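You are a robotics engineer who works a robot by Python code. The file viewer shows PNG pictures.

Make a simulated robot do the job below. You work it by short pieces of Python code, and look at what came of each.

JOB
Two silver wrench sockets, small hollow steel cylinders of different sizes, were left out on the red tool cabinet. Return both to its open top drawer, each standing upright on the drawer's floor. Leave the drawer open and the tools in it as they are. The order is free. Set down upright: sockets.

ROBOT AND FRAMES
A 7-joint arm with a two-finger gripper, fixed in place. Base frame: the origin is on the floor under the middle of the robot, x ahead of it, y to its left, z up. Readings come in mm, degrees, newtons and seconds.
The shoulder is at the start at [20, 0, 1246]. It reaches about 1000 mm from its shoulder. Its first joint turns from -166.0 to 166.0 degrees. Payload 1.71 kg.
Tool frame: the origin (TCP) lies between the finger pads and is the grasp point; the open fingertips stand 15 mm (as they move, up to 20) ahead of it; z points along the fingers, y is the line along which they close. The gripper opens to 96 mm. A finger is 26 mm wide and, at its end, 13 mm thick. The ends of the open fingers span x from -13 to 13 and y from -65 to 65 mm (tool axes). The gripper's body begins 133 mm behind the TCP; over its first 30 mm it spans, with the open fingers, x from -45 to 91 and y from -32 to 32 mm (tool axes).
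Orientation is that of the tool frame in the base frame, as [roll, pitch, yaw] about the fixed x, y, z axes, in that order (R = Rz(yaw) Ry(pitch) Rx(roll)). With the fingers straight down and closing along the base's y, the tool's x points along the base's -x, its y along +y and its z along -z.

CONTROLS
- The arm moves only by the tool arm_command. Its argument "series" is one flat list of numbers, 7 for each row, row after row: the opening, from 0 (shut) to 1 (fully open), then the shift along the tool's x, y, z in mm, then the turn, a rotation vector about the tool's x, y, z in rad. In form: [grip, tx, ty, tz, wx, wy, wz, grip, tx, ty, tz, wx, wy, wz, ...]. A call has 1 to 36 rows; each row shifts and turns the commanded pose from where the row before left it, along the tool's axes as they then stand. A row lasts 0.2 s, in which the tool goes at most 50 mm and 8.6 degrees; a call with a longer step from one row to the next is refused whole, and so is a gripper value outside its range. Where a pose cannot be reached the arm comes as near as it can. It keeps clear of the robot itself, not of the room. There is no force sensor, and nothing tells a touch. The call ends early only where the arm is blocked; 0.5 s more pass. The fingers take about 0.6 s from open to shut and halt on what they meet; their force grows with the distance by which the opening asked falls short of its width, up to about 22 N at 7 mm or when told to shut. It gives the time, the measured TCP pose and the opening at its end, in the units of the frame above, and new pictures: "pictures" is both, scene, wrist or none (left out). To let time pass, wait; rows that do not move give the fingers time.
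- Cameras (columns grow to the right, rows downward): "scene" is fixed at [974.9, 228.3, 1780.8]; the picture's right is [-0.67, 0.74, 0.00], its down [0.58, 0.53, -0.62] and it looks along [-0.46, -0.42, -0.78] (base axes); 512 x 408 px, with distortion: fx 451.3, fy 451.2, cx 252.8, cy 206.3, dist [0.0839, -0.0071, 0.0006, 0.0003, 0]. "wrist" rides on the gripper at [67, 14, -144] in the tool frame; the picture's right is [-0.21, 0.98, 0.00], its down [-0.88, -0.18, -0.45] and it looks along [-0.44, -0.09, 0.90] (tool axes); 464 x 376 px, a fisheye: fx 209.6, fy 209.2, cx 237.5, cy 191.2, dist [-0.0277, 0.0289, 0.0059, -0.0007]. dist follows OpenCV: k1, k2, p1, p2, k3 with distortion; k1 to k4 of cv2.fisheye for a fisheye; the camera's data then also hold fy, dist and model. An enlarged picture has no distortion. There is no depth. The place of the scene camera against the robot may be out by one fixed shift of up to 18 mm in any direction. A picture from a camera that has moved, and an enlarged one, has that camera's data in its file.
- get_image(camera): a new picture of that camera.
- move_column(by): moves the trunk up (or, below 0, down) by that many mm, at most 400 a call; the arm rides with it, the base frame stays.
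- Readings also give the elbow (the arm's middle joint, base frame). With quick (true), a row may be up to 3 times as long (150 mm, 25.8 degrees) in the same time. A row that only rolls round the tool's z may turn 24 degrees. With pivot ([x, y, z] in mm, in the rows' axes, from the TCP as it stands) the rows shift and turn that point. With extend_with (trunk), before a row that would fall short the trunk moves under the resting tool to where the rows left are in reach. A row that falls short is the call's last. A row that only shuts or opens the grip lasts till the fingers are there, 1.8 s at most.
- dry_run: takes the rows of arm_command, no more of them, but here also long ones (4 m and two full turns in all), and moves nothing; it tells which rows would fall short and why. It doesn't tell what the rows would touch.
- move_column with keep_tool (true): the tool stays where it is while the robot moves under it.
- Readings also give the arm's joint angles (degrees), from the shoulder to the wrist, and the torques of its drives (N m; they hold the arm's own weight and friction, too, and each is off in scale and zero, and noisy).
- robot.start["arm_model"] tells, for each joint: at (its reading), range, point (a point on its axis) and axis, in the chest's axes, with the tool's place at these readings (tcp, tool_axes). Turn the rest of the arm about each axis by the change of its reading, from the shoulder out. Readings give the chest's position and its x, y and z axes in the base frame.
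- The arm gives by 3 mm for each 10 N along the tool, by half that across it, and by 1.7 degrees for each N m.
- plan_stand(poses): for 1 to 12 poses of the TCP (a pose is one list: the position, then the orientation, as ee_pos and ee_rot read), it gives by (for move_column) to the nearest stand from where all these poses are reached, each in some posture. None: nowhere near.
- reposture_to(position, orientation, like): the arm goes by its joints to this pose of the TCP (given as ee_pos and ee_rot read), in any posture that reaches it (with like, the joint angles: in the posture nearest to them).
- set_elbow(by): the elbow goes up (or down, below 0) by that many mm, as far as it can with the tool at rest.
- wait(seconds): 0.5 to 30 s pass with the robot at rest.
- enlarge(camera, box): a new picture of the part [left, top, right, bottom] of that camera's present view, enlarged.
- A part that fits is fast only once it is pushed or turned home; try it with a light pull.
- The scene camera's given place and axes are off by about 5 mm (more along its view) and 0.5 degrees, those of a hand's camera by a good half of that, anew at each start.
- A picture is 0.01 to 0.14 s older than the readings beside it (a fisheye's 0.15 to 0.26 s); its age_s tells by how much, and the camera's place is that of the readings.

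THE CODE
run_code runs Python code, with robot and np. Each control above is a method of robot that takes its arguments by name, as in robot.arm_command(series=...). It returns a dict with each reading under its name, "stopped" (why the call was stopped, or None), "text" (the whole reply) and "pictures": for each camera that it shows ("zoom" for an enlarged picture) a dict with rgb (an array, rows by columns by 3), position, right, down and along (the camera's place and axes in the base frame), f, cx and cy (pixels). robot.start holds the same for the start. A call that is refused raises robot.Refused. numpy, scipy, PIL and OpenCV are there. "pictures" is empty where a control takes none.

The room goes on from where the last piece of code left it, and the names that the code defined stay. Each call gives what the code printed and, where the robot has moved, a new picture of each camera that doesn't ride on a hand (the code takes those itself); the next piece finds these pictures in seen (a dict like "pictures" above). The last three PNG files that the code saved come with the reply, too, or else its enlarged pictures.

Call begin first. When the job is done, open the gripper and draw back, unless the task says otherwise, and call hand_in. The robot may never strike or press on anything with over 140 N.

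Request:
begin()

```text
The code runs in /workdir/runs/start0.
clock: 0.0
ee_pos: [529.5, 226.6, 1189.2]
ee_rot: [180.0, -0.2, -179.9]
grip_width: 96.0
joint angles: [-21.4, 27.8, 5.0, 91.3, -3.1, 60.2, 27.3]
joint torques: [0.21, -17.83, 0.42, -11.57, 0.18, 0.13, -0.1]
elbow: [224.9, 83.6, 1584.8]
trunk travel left (down, up): [-325.0, 61.0]
chest position: [21.8, 0.6, 1244.6]
chest axes: [[0.9999, 0.0001, -0.0167], [-0.0001, 1.0, -0.0001], [0.0167, 0.0001, 0.9999]]
at 0 s; pictures: scene
```

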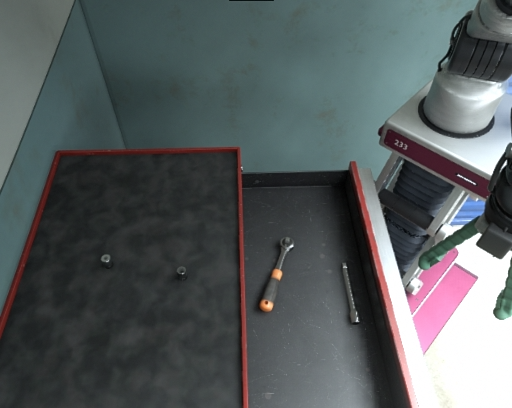

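```python
print(robot.start.keys())
for k,v in robot.start.items():
    if k not in ('pictures',): print(k,v)
from PIL import Image
import cv2
def save(p,name,s=1):
    im=Image.fromarray(p['rgb'])
    if s!=1: im=im.resize((int(im.width*s),int(im.height*s)),Image.LANCZOS)
    im.save(name)
r=robot.get_image(camera='wrist'); print(r['text'])
w=r['pictures']['wrist']; print({k:v for k,v in w.items() if k!='rgb'})
save(w,'w.png',2)
r=robot.enlarge(camera='scene',box=[80,220,210,310]); z0=r['pictures']['zoom']; print({k:v for k,v in z0.items() if k!='rgb'}); save(z0,'z.png')
r=robot.get_image(camera='scene'); s0=r['pictures']['scene']; print({k:v for k,v in s0.items() if k!='rgb'}); save(s0,'s.png',2)
```

```text
dict_keys(['stopped', 'text', 'clock', 'ee_pos', 'ee_rot', 'grip_width', 'joint angles', 'joint torques', 'elbow', 'trunk travel left (down, up)', 'chest position', 'chest axes', 'pictures', 'arm_model'])
stopped None
text clock: 0.0
ee_pos: [529.5, 226.6, 1189.2]
ee_rot: [180.0, -0.2, -179.9]
grip_width: 96.0
joint angles: [-21.4, 27.8, 5.0, 91.3, -3.1, 60.2, 27.3]
joint torques: [0.21, -17.83, 0.42, -11.57, 0.18, 0.13, -0.1]
elbow: [224.9, 83.6, 1584.8]
trunk travel left (down, up): [-325.0, 61.0]
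chest position: [21.8, 0.6, 1244.6]
chest axes: [[0.9999, 0.0001, -0.0167], [-0.0001, 1.0, -0.0001], [0.0167, 0.0001, 0.9999]]
clock 0.0
ee_pos [529.5, 226.6, 1189.2]
ee_rot [180.0, -0.2, -179.9]
grip_width 96.0
joint angles [-21.4, 27.8, 5.0, 91.3, -3.1, 60.2, 27.3]
joint torques [0.21, -17.83, 0.42, -11.57, 0.18, 0.13, -0.1]
elbow [224.9, 83.6, 1584.8]
trunk travel left (down, up) [-325.0, 61.0]
chest position [21.8, 0.6, 1244.6]
chest axes [[0.9999, 0.0001, -0.0167], [-0.0001, 1.0, -0.0001], [0.0167, 0.0001, 0.9999]]
arm_model {'at': [-21.39, 27.79, 4.97, 91.34, -3.08, 60.18, 27.29], 'range': [[-164.0, 164.0], [-84.0, 118.0], [-147.0, 147.0], [2.0, 147.0], [-164.0, 164.0], [-115.0, 115.0], [-172.0, 172.0]], 'point': [[2.1, -0.1, -168.9], [-0.8, -0.1, 0.4], [49.9, 20.5, 108.1], [198.8, 83.9, 342.0], [300.6, 133.8, 325.0], [481.0, 225.1, 216.7], [483.3, 225.1, 146.7]], 'axis': [[0.0167, 0.0001, -0.9999], [-0.3647, 0.9311, -0.006], [0.4194, 0.17, 0.8917], [-0.4354, 0.8996, 0.0332], [0.7865, 0.3981, -0.4721], [-0.4583, 0.8887, -0.0141], [0.032, 0.0006, -0.9995]], 'slides': [False, False, False, False, False, False, False], 'tcp': [489.3, 225.3, -40.2], 'tool_axes': [[-0.9995, 0.0001, -0.032], [0.0, 1.0, 0.0006], [0.032, 0.0006, -0.9995]]}
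taken
{'position': array([ 462.5,  240. , 1332.4]), 'right': array([2.054e-01, 9.787e-01, 1.000e-04]), 'down': array([ 0.8768, -0.1842,  0.4443]), 'along': array([ 0.4348, -0.0912, -0.8959]), 'f': 209.6, 'cx': 237.5, 'cy': 191.2, 'fy': 209.2, 'dist': array([-0.0277,  0.0289,  0.0059, -0.0007]), 'model': 'fisheye', 'age_s': 0.175}
{'position': array([ 974.9,  228.3, 1780.8]), 'right': array([-0.6738,  0.739 ,  0.    ]), 'down': array([ 0.5771,  0.5262, -0.6245]), 'along': array([-0.4615, -0.4208, -0.781 ]), 'f': 1802.4, 'cx': 682.1, 'cy': -28.2, 'age_s': 0.077}
{'position': array([ 974.9,  228.3, 1780.8]), 'right': array([-0.6738,  0.739 ,  0.    ]), 'down': array([ 0.5771,  0.5262, -0.6245]), 'along': array([-0.4615, -0.4208, -0.781 ]), 'f': 451.3, 'cx': 252.8, 'cy': 206.3, 'fy': 451.2, 'dist': array([ 0.0839, -0.0071,  0.0006,  0.0003,  0.    ]), 'model': 'radial', 'age_s': 0.077}
at 0 s; pictures: w.png, z.png, s.png
```

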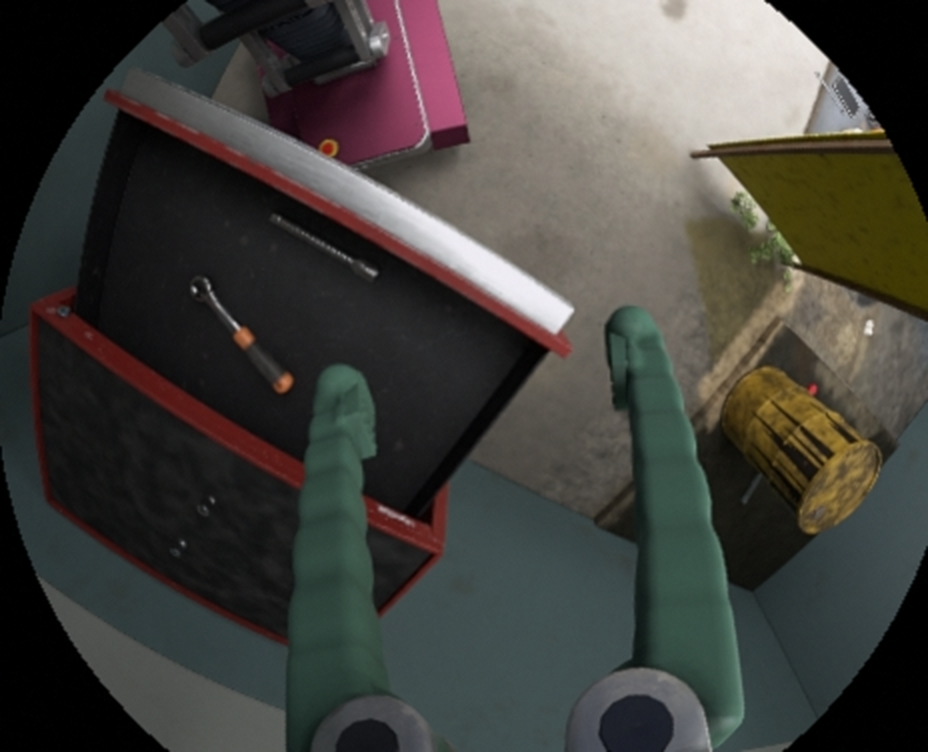

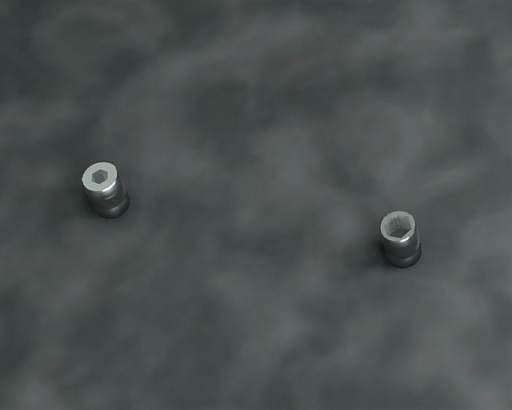

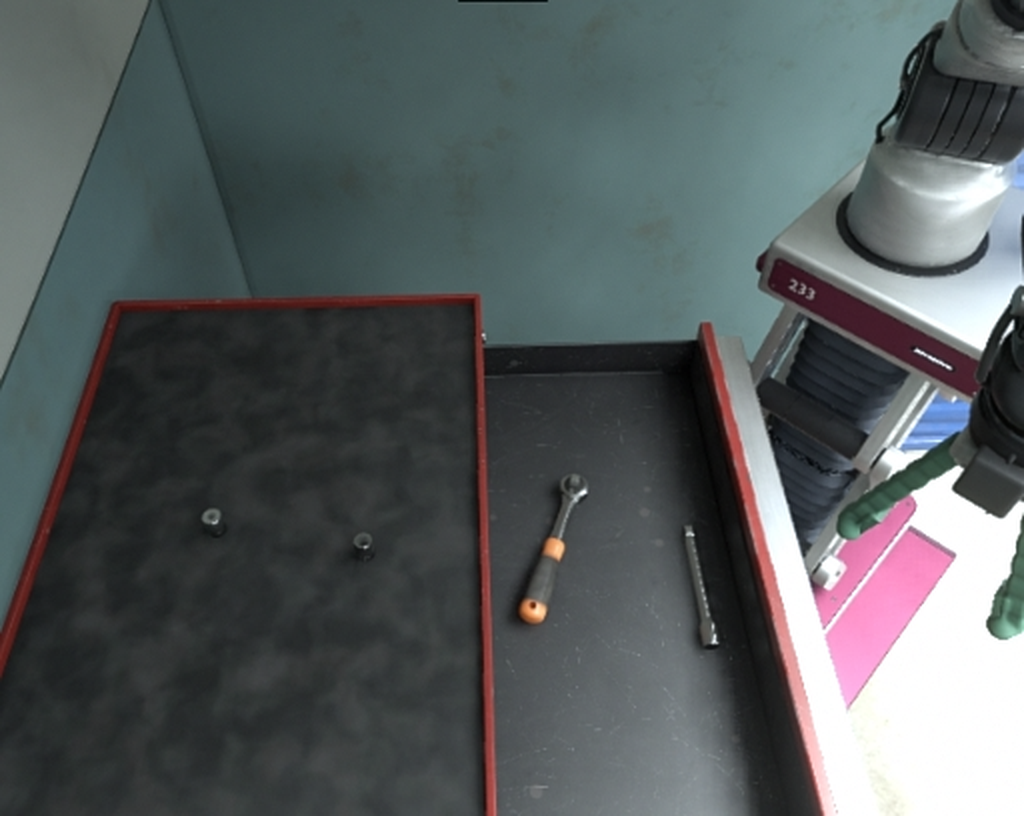

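```python
from scipy.spatial.transform import Rotation as Rot
def ray(p,u,v):
    m=p.get('model'); fy=p.get('fy',p['f'])
    K=np.array([[p['f'],0,p['cx']],[0,fy,p['cy']],[0,0,1.]])
    pt=np.array([[[u,v]]],float)
    if m=='fisheye':
        xd=np.array([(u-p['cx'])/p['f'],(v-p['cy'])/fy]); td=np.linalg.norm(xd); k=p['dist']; t=td
        for _ in range(30):
            t=td/(1+k[0]*t**2+k[1]*t**4+k[2]*t**6+k[3]*t**8)
        d=np.array([*(xd/max(td,1e-9)*np.sin(t)),np.cos(t)])
    elif m=='radial':
        x=cv2.undistortPoints(pt,K,np.array(p['dist']))[0,0]; d=np.array([*x,1.])
    else: d=np.array([(u-p['cx'])/p['f'],(v-p['cy'])/fy,1.])
    D=d[0]*np.array(p['right'])+d[1]*np.array(p['down'])+d[2]*np.array(p['along'])
    return np.array(p['position'],float),D/np.linalg.norm(D)
def proj(p,X):
    d=np.array(X,float)-p['position']; c=np.array([d@p['right'],d@p['down'],d@p['along']]); fy=p.get('fy',p['f']); m=p.get('model')
    if m=='fisheye':
        r=np.hypot(c[0],c[1]); t=np.arctan2(r,c[2]); k=p['dist']; td=t*(1+k[0]*t**2+k[1]*t**4+k[2]*t**6+k[3]*t**8)
        return np.array([p['cx']+p['f']*td*c[0]/r,p['cy']+fy*td*c[1]/r])
    x,y=c[:2]/c[2]
    if m=='radial':
        k1,k2,p1,p2,k3=p['dist']; r2=x*x+y*y; s=1+k1*r2+k2*r2*r2+k3*r2**3
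        x,y=x*s+2*p1*x*y+p2*(r2+2*x*x), y*s+p1*(r2+2*y*y)+2*p2*x*y
    return np.array([p['cx']+p['f']*x,p['cy']+fy*y])
def tri(rays):
    A=np.zeros((3,3));b=np.zeros(3)
    for o,d in rays:
        M=np.eye(3)-np.outer(d,d);A+=M;b+=M@o
    X=np.linalg.solve(A,b)
    return X.round(1),[round(float(np.linalg.norm(np.cross(X-o,d))),1) for o,d in rays]
def onz(p,u,v,z):
    o,d=ray(p,u,v); return (o+d*(z-o[2])/d[2]).round(1)
def h(u): return (u+.5)/2-.5
for n,a,b in [('sockA',(212,516),(177,549)),('sockB',(363,541),(204,508)),('ratchet head',(574,486),(201,287)),('ratchet end',(533,610),(283,382)),('ext1',(689,528),(273,217)),('ext2',(711,645),(376,275)),('cab corner',(479,296),(33,304)),('drawer corner',(706,324),(107,94)),('cab back',(114,303),(47,500))]:
    print(n,tri([ray(s0,h(a[0]),h(a[1])),ray(w,h(b[0]),h(b[1]))]))
```

```text
sockA (array([ 813.3, -317.9,  999.3]), [4.1, 4.1])
sockB (array([ 730.6, -185.5, 1000.6]), [2.1, 2.1])
ratchet head (array([ 474.8, -118.1,  886.2]), [1.1, 1.1])
ratchet end (array([627.3, -49. , 884.8]), [0.9, 0.9])
ext1 (array([428. ,  14. , 884.1]), [0.5, 0.5])
ext2 (array([528. , 112.7, 879.5]), [0.4, 0.4])
cab corner (array([ 393.4, -348.5,  987. ]), [3.2, 3.2])
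drawer corner (array([ 210.5, -126.7,  952.6]), [2.3, 2.3])
cab back (array([ 705.8, -664. ,  990.1]), [3.3, 3.3])
at 0 s; pictures: none, as the robot has not moved
```

```python
def Rof(rpy): return Rot.from_euler('xyz',rpy,degrees=True).as_matrix()
def rpy(R): return Rot.from_matrix(R).as_euler('xyz',degrees=True)
def Rt(az,tilt):
    # fingers lean outward toward azimuth az by tilt; camera on the near side
    a=np.radians(az);t=np.radians(tilt)
    e=np.array([np.cos(a),np.sin(a),0]);z=e*np.sin(t)+np.array([0,0,-np.cos(t)]);y=np.array([-np.sin(a),np.cos(a),0])
    return np.column_stack([np.cross(y,z),y,z])
st=dict(robot.start); G=1.0
def rows_to(p0,R0,p1,R1,g,step=35,deg=6,ease=True):
    p0=np.array(p0,float);p1=np.array(p1,float)
    rv=Rot.from_matrix(R0.T@R1).as_rotvec()
    n=max(1,int(np.ceil(max(np.linalg.norm(p1-p0)/step,np.degrees(np.linalg.norm(rv))/deg))))
    wts=[1.]*n
    if ease and n>=2: wts=[.33,.67]+[1.]*(n-2)+[.67,.33]
    ss=np.cumsum(wts)/np.sum(wts); out=[];pp=p0;Rp=R0
    for s in ss:
        p=p0+(p1-p0)*s;R=R0@Rot.from_rotvec(rv*s).as_matrix()
        out.append([g,*(Rp.T@(p-pp)),*Rot.from_matrix(Rp.T@R).as_rotvec()]);pp=p;Rp=R
    return out
def show(r):
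    print('t',r['clock'],'pos',r['ee_pos'],'rot',r['ee_rot'],'w',r['grip_width'],'q',r['joint angles'],'tq',r['joint torques'],'stopped',r['stopped'])
def send(rows,**k):
    global st
    for i in range(0,len(rows),36):
        r=robot.arm_command(series=[float(x) for row in rows[i:i+36] for x in row],**k); st=r; show(r)
        if r['stopped']: print(r['text']); break
    return r
def goto(p,R=None,step=35,deg=6,**k):
    R0=Rof(st['ee_rot']); R=R0 if R is None else R
    return send(rows_to(st['ee_pos'],R0,p,R,G,step,deg),**k)
def dry(p,R):
    rows=rows_to(st['ee_pos'],Rof(st['ee_rot']),p,R,G,45,8,False)
    print(robot.dry_run(series=[float(x) for row in rows for x in row])['text'])
def grip(g,n=1):
    global G
    G=g; return send([[g,0,0,0,0,0,0]]*n)
def cam(c='wrist'): return robot.get_image(camera=c)['pictures'][c]
def zoom(c,box): return robot.enlarge(camera=c,box=[int(round(b)) for b in box])['pictures']['zoom']
for P,az in [((813,-318,990),-22),((731,-186,990),-15)]:
    for t in (0,10,20,30,35,40):
        print(P,t,robot.plan_stand(poses=[[*P,*map(float,rpy(Rt(az,t)))]])['text'])
dry([620,-120,1130],Rt(-15,0))
```

```text
(813, -318, 990) 0 by: None
(813, -318, 990) 10 by: None
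(813, -318, 990) 20 by: None
(813, -318, 990) 30 by: None
(813, -318, 990) 35 by: None
(813, -318, 990) 40 by: 0.0
(731, -186, 990) 0 by: None
(731, -186, 990) 10 by: 0.0
(731, -186, 990) 20 by: 0.0
(731, -186, 990) 30 by: 0.0
(731, -186, 990) 35 by: 0.0
(731, -186, 990) 40 by: 0.0
every row is in reach
at 0 s; pictures: scene
```

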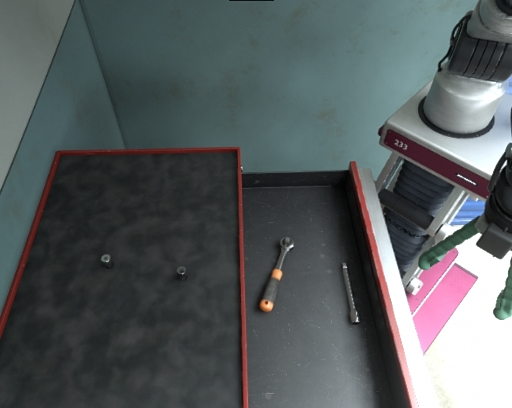

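```python
goto([560,60,1130],Rt(0,0)); robot.wait(seconds=0.5)
w1=cam(); save(w1,'w1.png',2)
goto([680,-150,1110],Rt(-15,15)); robot.wait(seconds=0.5)
w2=cam(); save(w2,'w2.png',2)
```

```text
t 2.6 pos [558.4, 58.9, 1131.0] rot [180.0, -0.2, -179.9] w 96.0 q [-4.2, 29.4, 3.0, 99.4, -2.0, 50.4, 8.2] tq [0.27, -18.11, 0.2, -10.06, 0.24, 0.17, -0.07] stopped None
t 5.5 pos [679.3, -150.2, 1108.9] rot [180.0, 15.1, 164.9] w 96.0 q [12.5, 40.2, -1.2, 84.8, 1.0, 39.1, 1.2] tq [0.35, -21.28, -0.09, -11.12, 0.05, -0.39, 0.0] stopped None
at 6 s; pictures: scene, w1.png, w2.png
```

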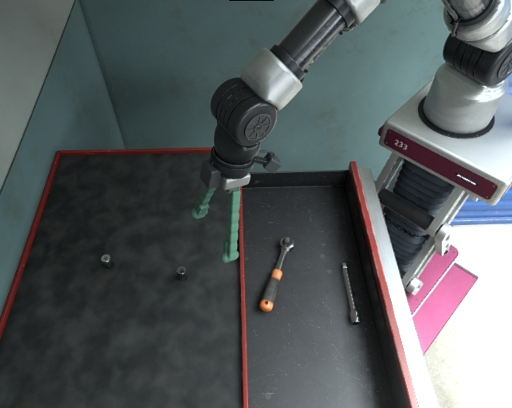

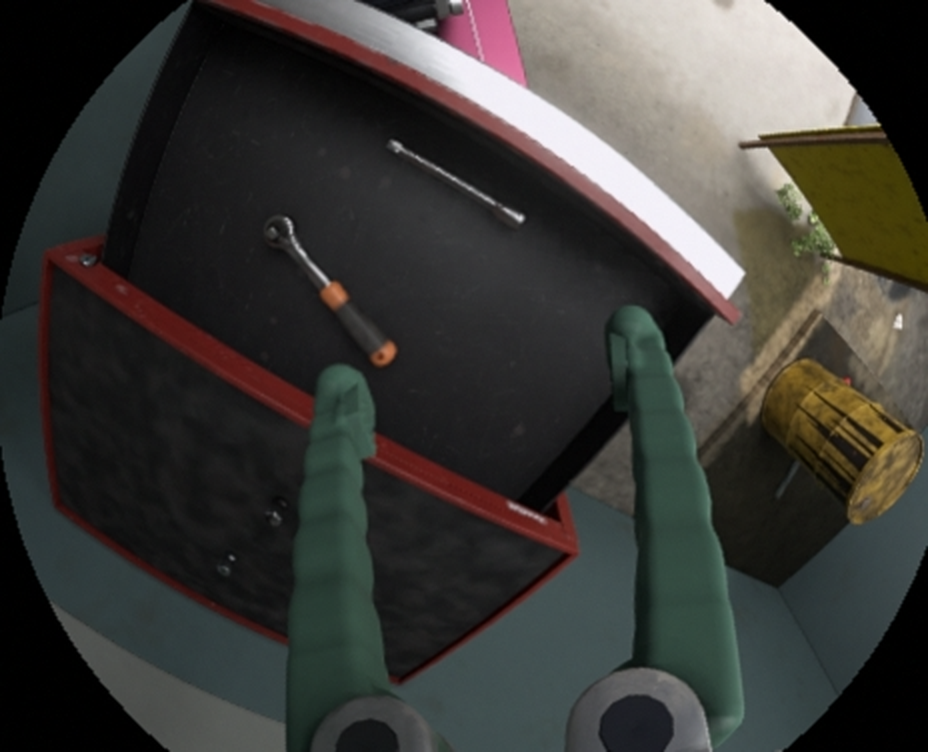

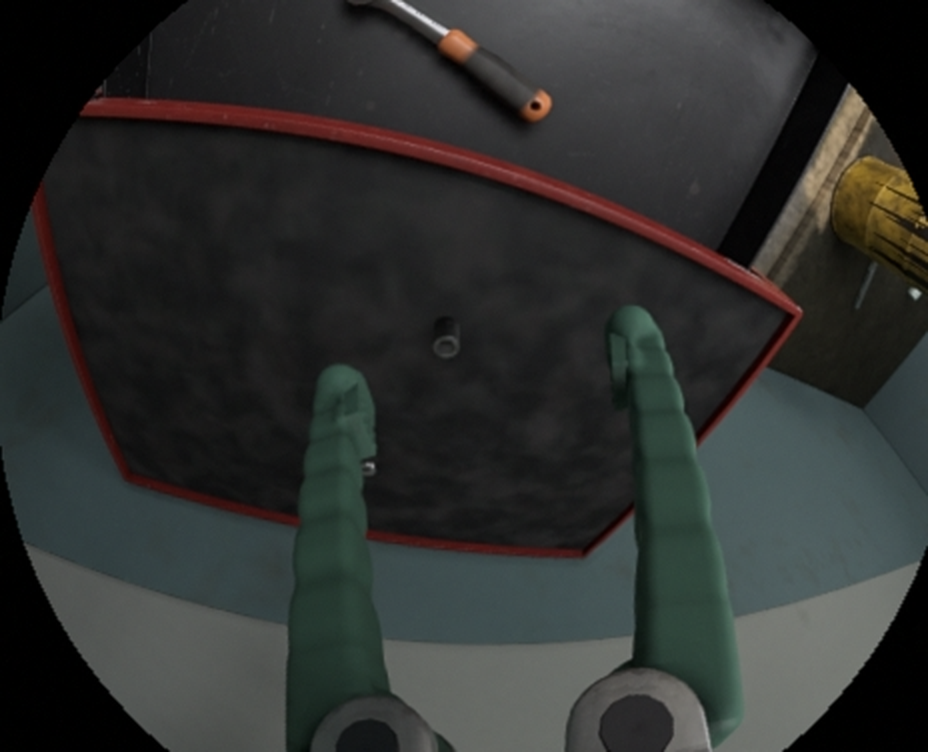

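```python
def zat(X,c='wrist',half=30,base=None):
    b=base or cam(c); u,v=proj(b,X); H,W=b['rgb'].shape[:2]
    u=np.clip(u,half,W-half);v=np.clip(v,half,H-half)
    return zoom(c,[u-half,v-half,u+half,v+half])
def montage(ps,name):
    ims=[p['rgb'] for p in ps]; H=max(i.shape[0] for i in ims)
    ims=[np.pad(i,((0,H-i.shape[0]),(0,0),(0,0))) for i in ims]
    Image.fromarray(np.hstack(ims)).save(name); print([i.shape for i in ims])
A=np.array([813,-318,990.]);B=np.array([731,-186,990.])
zb1=zat(B)
goto([690,-250,1090],Rt(-25,25)); robot.wait(seconds=0.5)
w3=cam(); save(w3,'w3.png',2)
zb2=zat(B); za2=zat(A)
goto([760,-250,1080],Rt(-30,38)); robot.wait(seconds=0.5)
za3=zat(A); zb3=zat(B)
montage([zb1,zb2,zb3],'zb.png'); montage([za2,za3],'za.png')
print({k:v for k,v in zb1.items() if k!='rgb'})
```

```text
t 7.3 pos [690.1, -250.3, 1090.1] rot [179.8, 25.1, 154.8] w 96.0 q [18.0, 42.5, -3.9, 86.7, 2.6, 25.0, 2.8] tq [0.16, -21.64, -0.44, -10.83, 0.1, -0.65, -0.05] stopped None
t 9.3 pos [758.9, -250.4, 1080.3] rot [179.8, 37.8, 149.9] w 96.0 q [8.4, 48.9, -13.4, 82.7, 2.9, 11.4, 13.6] tq [0.16, -22.23, -1.34, -11.42, 0.22, -0.99, -0.04] stopped None
[(464, 464, 3), (464, 464, 3), (464, 464, 3)]
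[(464, 464, 3), (464, 464, 3)]
{'position': array([ 583.2, -111.4, 1230.3]), 'right': array([0.4462, 0.8932, 0.0556]), 'down': array([ 0.6582, -0.3696,  0.6559]), 'along': array([ 0.6064, -0.2561, -0.7528]), 'f': 1563.9, 'cx': 313.8, 'cy': 412.4, 'age_s': 0.189}
at 10 s; pictures: scene, w3.png, zb.png, za.png
```

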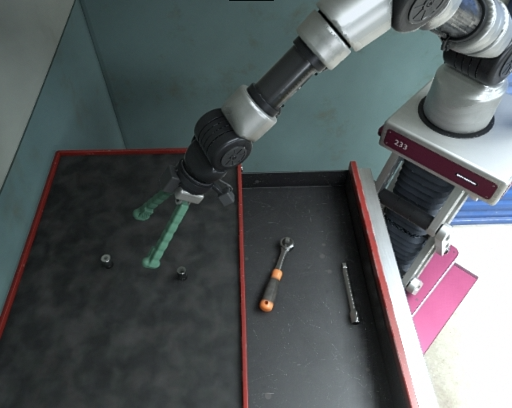

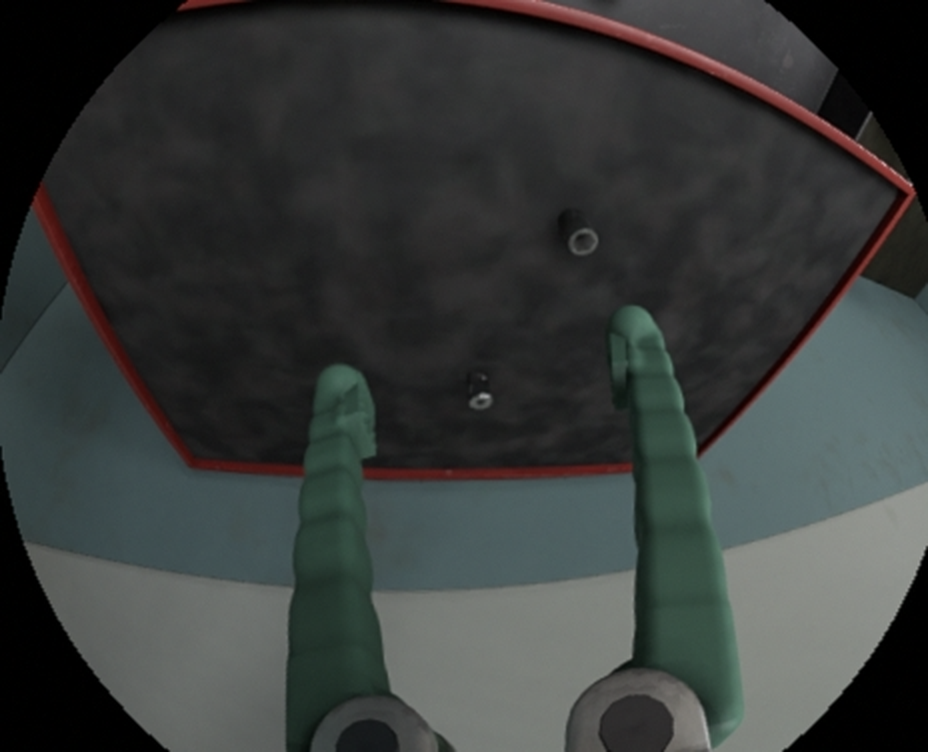

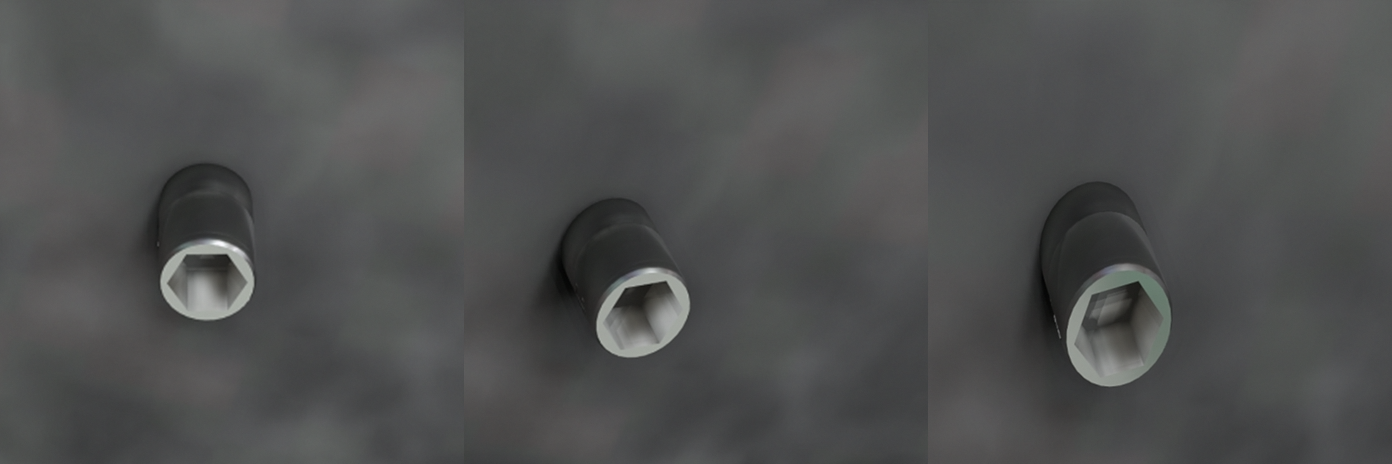

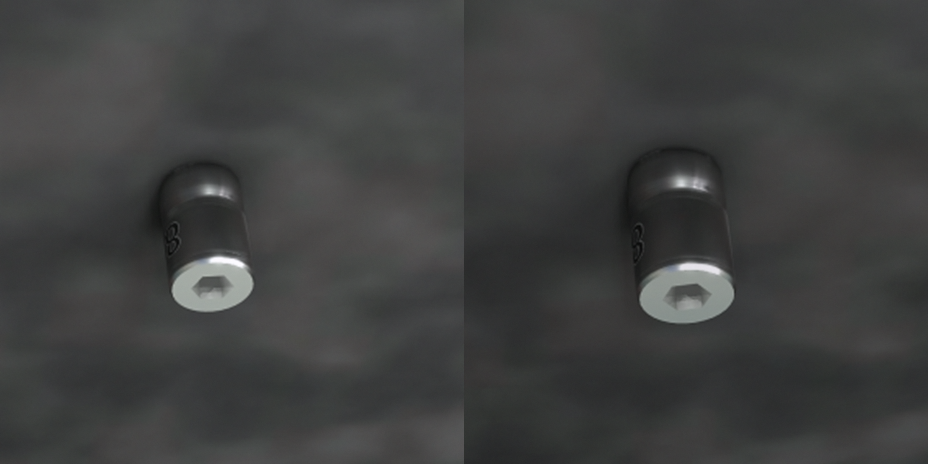

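```python
rb=[ray(zb1,207.5,282),ray(zb2,643-464,315),ray(zb3,1119-928,328)]
ra=[ray(za2,212.5,287),ray(za3,687-464,296.5)]
print('B wrist',tri(rb),'with scene',tri(rb+[ray(z0,397.5,226)]))
print('A wrist',tri(ra),'with scene',tri(ra+[ray(z0,99.5,176.5)]))
Bt=tri(rb)[0]
for z in (Bt[2]-2,Bt[2],Bt[2]+2):
    print(z,[onz(za2,212.5,287,z),onz(za3,223,296.5,z),onz(z0,99.5,176.5,z)],onz(z0,397.5,226,z))
print('diam B',np.linalg.norm(onz(zb1,160,282,Bt[2])-onz(zb1,255,282,Bt[2])))
print('diam A',np.linalg.norm(onz(za3,175,296,Bt[2])-onz(za3,271,296,Bt[2])))
def overlay(p,T,r,H):
    im=p['rgb'].copy()
    for dz,c in ((0,(255,0,0)),(H,(0,255,0))):
        for a in np.linspace(0,2*np.pi,40):
            u,v=proj(p,T+np.array([r*np.cos(a),r*np.sin(a),-dz])); cv2.circle(im,(int(round(u)),int(round(v))),1,c,-1)
    return {'rgb':im}
montage([overlay(p,Bt,9,26) for p in (zb1,zb2,zb3)],'zb.png')
for n,a,b,c in [('ratchet head',(574,486),(201,287),(279,231)),('ratchet hole',(533,605),(284,381),(383,354)),('ext1',(689,528),(273,217),(391,146)),('ext2',(711,645),(376,275),(521,221))]:
    print(n,tri([ray(s0,h(a[0]),h(a[1])),ray(w,h(b[0]),h(b[1])),ray(w1,h(c[0]),h(c[1]))]))
print('cab corners',tri([ray(w1,h(577),h(552)),ray(w2,h(801),h(313)),ray(w3,h(915),h(191))]))
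```

```text
B wrist (array([ 732.7, -193.8,  996.4]), [0.6, 0.8, 1.2]) with scene (array([ 729.9, -192. ,  999.7]), [1.3, 2.5, 0.5, 3.8])
A wrist (array([ 818.8, -327.7,  994.8]), [0.8, 0.8]) with scene (array([ 811.7, -322.1, 1000.6]), [1.6, 0.8, 0.9])
994.4 [array([ 820.4, -328.6,  994.4]), array([ 818. , -327.3,  994.4]), array([ 810.4, -325.5,  994.4])] [ 727.2 -190.9  994.4]
996.4 [array([ 818.1, -327.2,  996.4]), array([ 815.8, -325.3,  996.4]), array([ 810.9, -324.1,  996.4])] [ 727.9 -189.8  996.4]
998.4 [array([ 815.7, -325.7,  998.4]), array([ 813.6, -323.3,  998.4]), array([ 811.3, -322.7,  998.4])] [ 728.5 -188.8  998.4]
diam B 17.45422584934668
diam A 17.477413996355388
[(464, 464, 3), (464, 464, 3), (464, 464, 3)]
ratchet head (array([ 475.1, -119.4,  886.5]), [1.1, 2.2, 2.6])
ratchet hole (array([625.6, -50.5, 886.9]), [3.2, 5.0, 2.5])
ext1 (array([427.6,  10.4, 880.7]), [3.5, 1.2, 4.6])
ext2 (array([527.1, 110.6, 875.2]), [1.7, 2.1, 2.6])
cab corners (array([863.4, 108.6, 973.7]), [1.1, 1.0, 0.5])
at 10 s; pictures: zb.png
```

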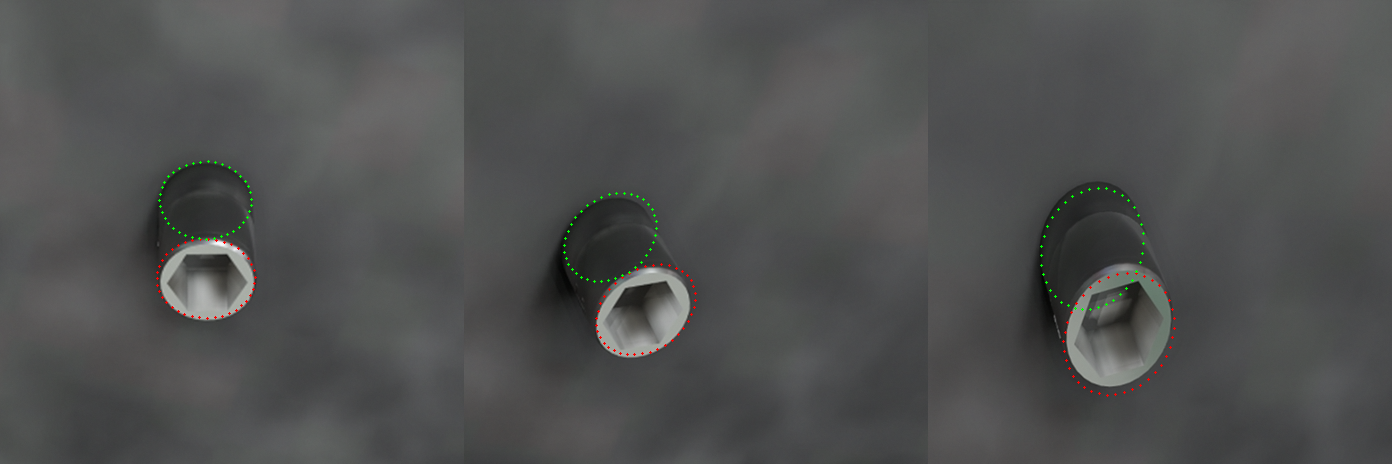

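```python
grip(0.19); robot.wait(seconds=0.5)
P=np.array(st['ee_pos'])
zs=zat(P,'scene',35); zw=zat(P,'wrist',50)
def marks(p,pts):
    im=p['rgb'].copy()
    for X,c in pts:
        u,v=proj(p,X); cv2.circle(im,(int(round(u)),int(round(v))),2,c,-1)
    return {'rgb':im}
def toolpts(ys=(-9,9)):
    P=np.array(st['ee_pos']);R=Rof(st['ee_rot']);o=[(P,(255,0,0))]
    for y in ys:
        for x in (-13,13):
            for z in (-20,0,20): o.append((P+R@np.array([x,y,z]),(255,255,0) if x>0 else (0,128,255)))
    return o
montage([marks(zs,toolpts()),marks(zw,toolpts())],'f.png')
save(zs,'zs.png',2);save(zw,'zw.png',2)
```

```text
t 10.6 pos [758.5, -250.1, 1080.3] rot [-180.0, 38.1, 150.2] w 18.4 q [8.1, 48.8, -13.7, 83.0, 2.8, 11.1, 13.8] tq [0.9, -22.51, -1.61, -11.13, 0.17, -0.74, -0.1] stopped None
[(464, 512, 3), (464, 464, 3)]
at 11 s; pictures: scene, f.png, zs.png, zw.png
```

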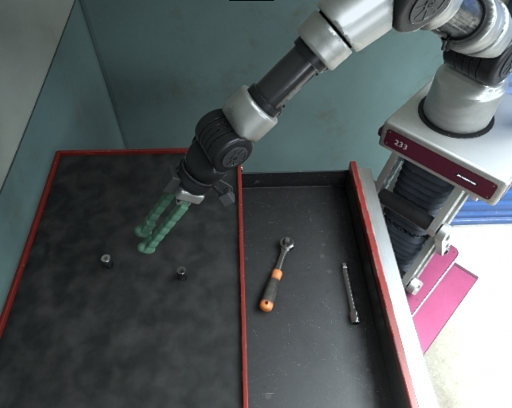

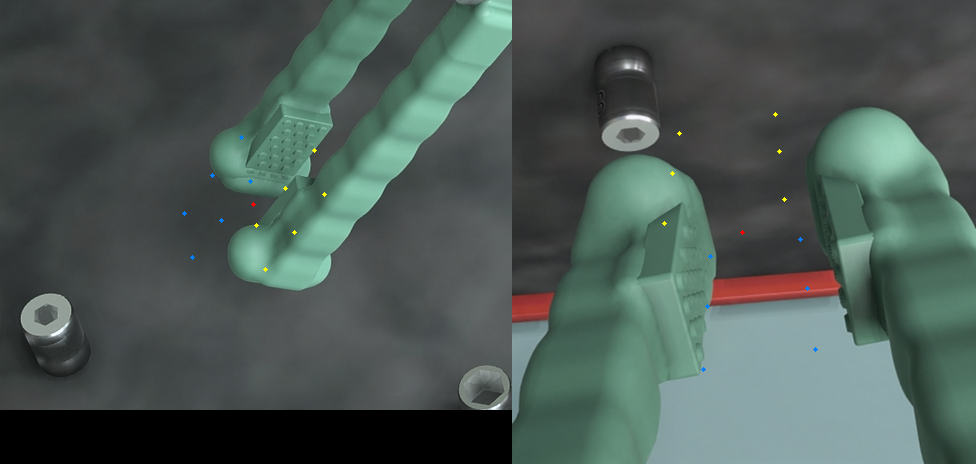

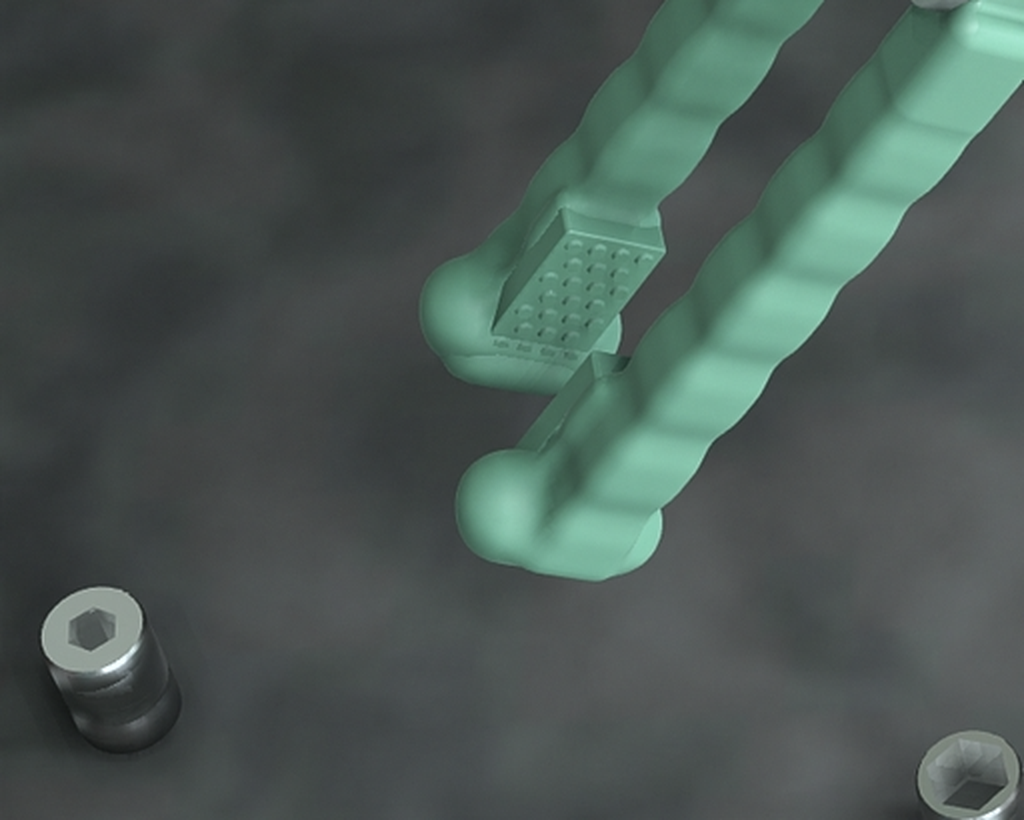

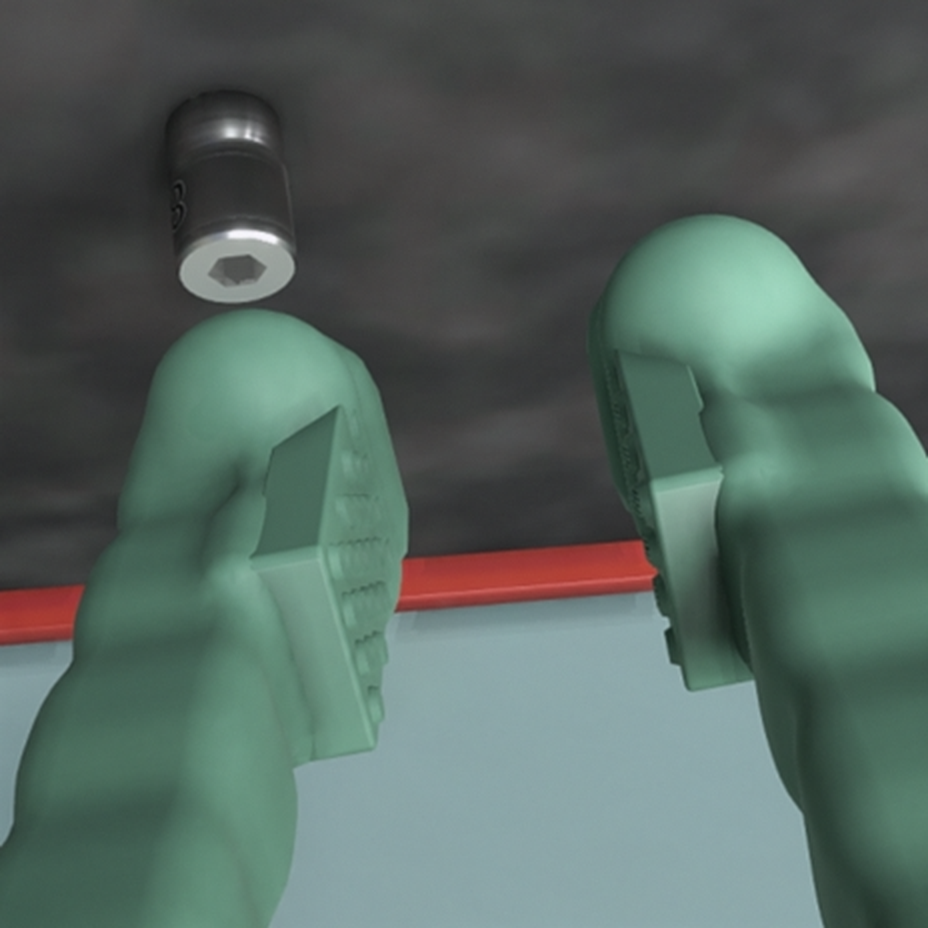

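```python
P=np.array(st['ee_pos']);R=Rof(st['ee_rot'])
def tray(p,u,v,P=None,R=None):
    P=np.array(st['ee_pos']) if P is None else P; R=Rof(st['ee_rot']) if R is None else R
    o,d=ray(p,u,v); return R.T@(o-P),R.T@d
for n,L,Rr in [('far +x',(340,407),(617,350)),('near +x',(320,557),(655,485)),('near -x',(375,748),(690,690))]:
    o,dl=tray(zw,h(L[0]),h(L[1]));o,dr=tray(zw,h(Rr[0]),h(Rr[1]))
    dl/=dl[2];dr/=dr[2]
    for wd in (18.4,19.5,21):
        s=wd/(dr[1]-dl[1]); print(n,wd,(o+s*dl).round(1),(o+s*dr).round(1))
# scene + wrist for -y finger pad
for n,a,b in [('near +x',(666,250),(320,557)),('near -x',(566,232),(375,748))]:
    o,d=ray(zs,h(a[0]),h(a[1]))
    for off in (np.zeros(3),np.array([5.5,-3,0])):
        print(n,tri([(R.T@(o+off-P),R.T@d),tray(zw,h(b[0]),h(b[1]))]))
for n,a in [('near+x',(666,250)),('near-x',(566,232)),('far-x',(493,333)),('tip',(520,388)),('bulb -x',(420,310))]:
    o,d=ray(zs,h(a[0]),h(a[1])); o=R.T@(o+np.array([5.5,-3,0])-P);d=R.T@d
    print(n,(o+d*(-10-o[1])/d[1]).round(1),d.round(2))
```

```text
far +x 18.4 [ 20.5  -3.8 -32.2] [ 20.7  14.6 -32.2]
far +x 19.5 [ 17.7  -4.8 -25.5] [ 17.9  14.7 -25.5]
far +x 21 [ 14.   -6.2 -16.4] [ 14.2  14.8 -16.4]
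near +x 18.4 [ 21.5  -3.4 -55.2] [ 22.1  15.  -55.2]
near +x 19.5 [ 18.9  -4.4 -49.9] [ 19.4  15.1 -49.9]
near +x 21 [ 15.2  -5.7 -42.7] [ 15.8  15.3 -42.7]
near -x 18.4 [  8.1  -3.5 -54. ] [  8.2  14.9 -54. ]
near -x 19.5 [  4.6  -4.5 -48.6] [  4.8  15.  -48.6]
near -x 21 [ -0.1  -5.9 -41.3] [  0.1  15.1 -41.3]
near +x (array([ 11.3,  -7.3, -34.8]), [0.0, 0.0])
near +x (array([  8. ,  -8.7, -28.8]), [0.4, 0.4])
near -x (array([ -5.5,  -7.8, -33.5]), [0.5, 0.5])
near -x (array([ -9.2,  -9. , -27.9]), [0.7, 0.7])
near+x [  8.5 -10.  -28.1] [ 0.47 -0.61  0.63]
near-x [ -9.2 -10.  -27.8] [ 0.45 -0.62  0.64]
far-x [ -8.6 -10.   -1.9] [ 0.44 -0.61  0.66]
tip [  2.3 -10.    9.9] [ 0.45 -0.6   0.66]
bulb -x [-22.5 -10.   -4.1] [ 0.43 -0.61  0.66]
at 11 s; pictures: none, as the robot has not moved
```

```python
def Rz(d): return Rot.from_euler('z',d,degrees=True).as_matrix()
B=np.array([732.7,-193.8,996.4]);A=np.array([817,-326.5,996.4])
grip(1.0)
cal=[]
for roll in (0,-60,-120,60,120):
    R=Rt(-15,15)@Rz(roll)
    goto(B-R[:,2]*65,R,step=35,deg=8); r=robot.wait(seconds=0.5); st=r
    base=cam()
    cal.append(dict(P=np.array(r['ee_pos']),R=Rof(r['ee_rot']),b=zat(B,half=25,base=base),a=zat(A,half=25,base=base),s=zat(r['ee_pos'],'scene',45),w=base))
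montage([c['b'] for c in cal],'zb.png');montage([c['a'] for c in cal],'za.png')
```

```text
t 11.8 pos [758.7, -251.4, 1081.5] rot [-179.8, 37.9, 150.2] w 96.0 q [8.3, 48.9, -13.6, 82.9, 2.8, 11.3, 13.6] tq [0.62, -22.35, -1.41, -11.62, 0.14, -0.81, -0.07] stopped None
t 13.3 pos [717.9, -188.7, 1056.3] rot [-180.0, 15.3, 164.7] w 96.0 q [15.2, 50.1, -0.7, 74.2, 1.4, 39.5, -1.1] tq [0.9, -22.51, 0.02, -11.62, 0.29, -0.2, -0.11] stopped None
t 16.3 pos [715.6, -189.8, 1061.0] rot [-167.1, 7.1, -134.0] w 96.0 q [22.9, 50.6, 13.0, 73.7, -14.6, 41.5, -51.4] tq [0.88, -22.58, 1.37, -11.65, 0.25, -0.17, -0.12] stopped None
t 19.2 pos [716.6, -189.0, 1057.9] rot [-166.9, -7.3, -75.5] w 96.0 q [30.0, 52.6, 26.1, 74.1, -29.4, 43.2, -102.2] tq [0.54, -22.53, 2.7, -11.01, 0.2, -0.28, -0.09] stopped None
t 23.1 pos [715.6, -190.3, 1058.1] rot [172.2, -12.7, 16.5] w 96.0 q [49.6, 80.0, 86.8, 74.2, -89.6, 77.4, -170.1] tq [0.19, -22.79, 6.61, -2.59, -0.07, -0.35, -0.07] stopped None
t 24.3 pos [715.4, -189.5, 1056.3] rot [172.2, -12.7, 16.5] w 96.0 q [49.5, 79.7, 85.6, 74.4, -89.0, 76.3, -169.9] tq [0.74, -23.11, 6.85, -3.27, -0.02, -0.13, -0.1] stopped None
[(464, 464, 3), (464, 464, 3), (464, 464, 3), (464, 464, 3), (464, 464, 3)]
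[(464, 464, 3), (464, 464, 3), (464, 464, 3), (464, 464, 3), (464, 464, 3)]
at 25 s; pictures: scene
```

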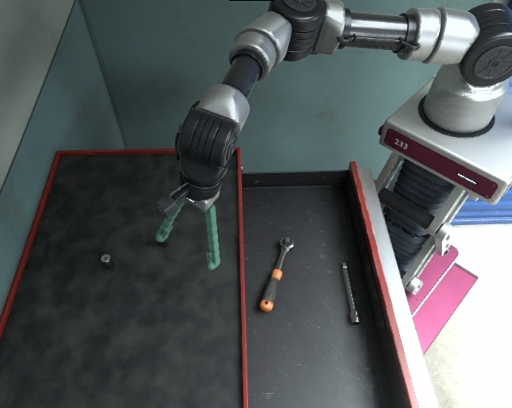

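```python
print(st['text'])
def grid(ps,name,nc=3):
    ims=[p['rgb'] for p in ps]; H=max(i.shape[0] for i in ims);W=max(i.shape[1] for i in ims)
    ims=[np.pad(i,((0,H-i.shape[0]),(0,W-i.shape[1]),(0,0))) for i in ims]
    while len(ims)%nc: ims.append(np.zeros_like(ims[0]))
    Image.fromarray(np.vstack([np.hstack(ims[i:i+nc]) for i in range(0,len(ims),nc)])).save(name)
grid([c['b'] for c in cal],'gb.png');grid([c['a'] for c in cal],'ga.png');grid([c['s'] for c in cal],'gs.png')
```

```text
clock: 24.8
ee_pos: [715.7, -188.6, 1058.4]
ee_rot: [172.3, -12.8, 16.5]
grip_width: 96.0
joint angles: [49.6, 79.7, 85.7, 74.4, -89.0, 76.4, -169.9]
joint torques: [0.77, -22.73, 6.27, -3.42, -0.06, -0.2, -0.05]
elbow: [308.1, -278.0, 1317.4]
trunk travel left (down, up): [-325.0, 61.0]
chest position: [20.6, -0.3, 1247.9]
chest axes: [[0.9999, 0.0001, -0.0168], [-0.0001, 1.0, 0.0], [0.0168, 0.0, 0.9999]]
at 25 s; pictures: gb.png, ga.png, gs.png
```

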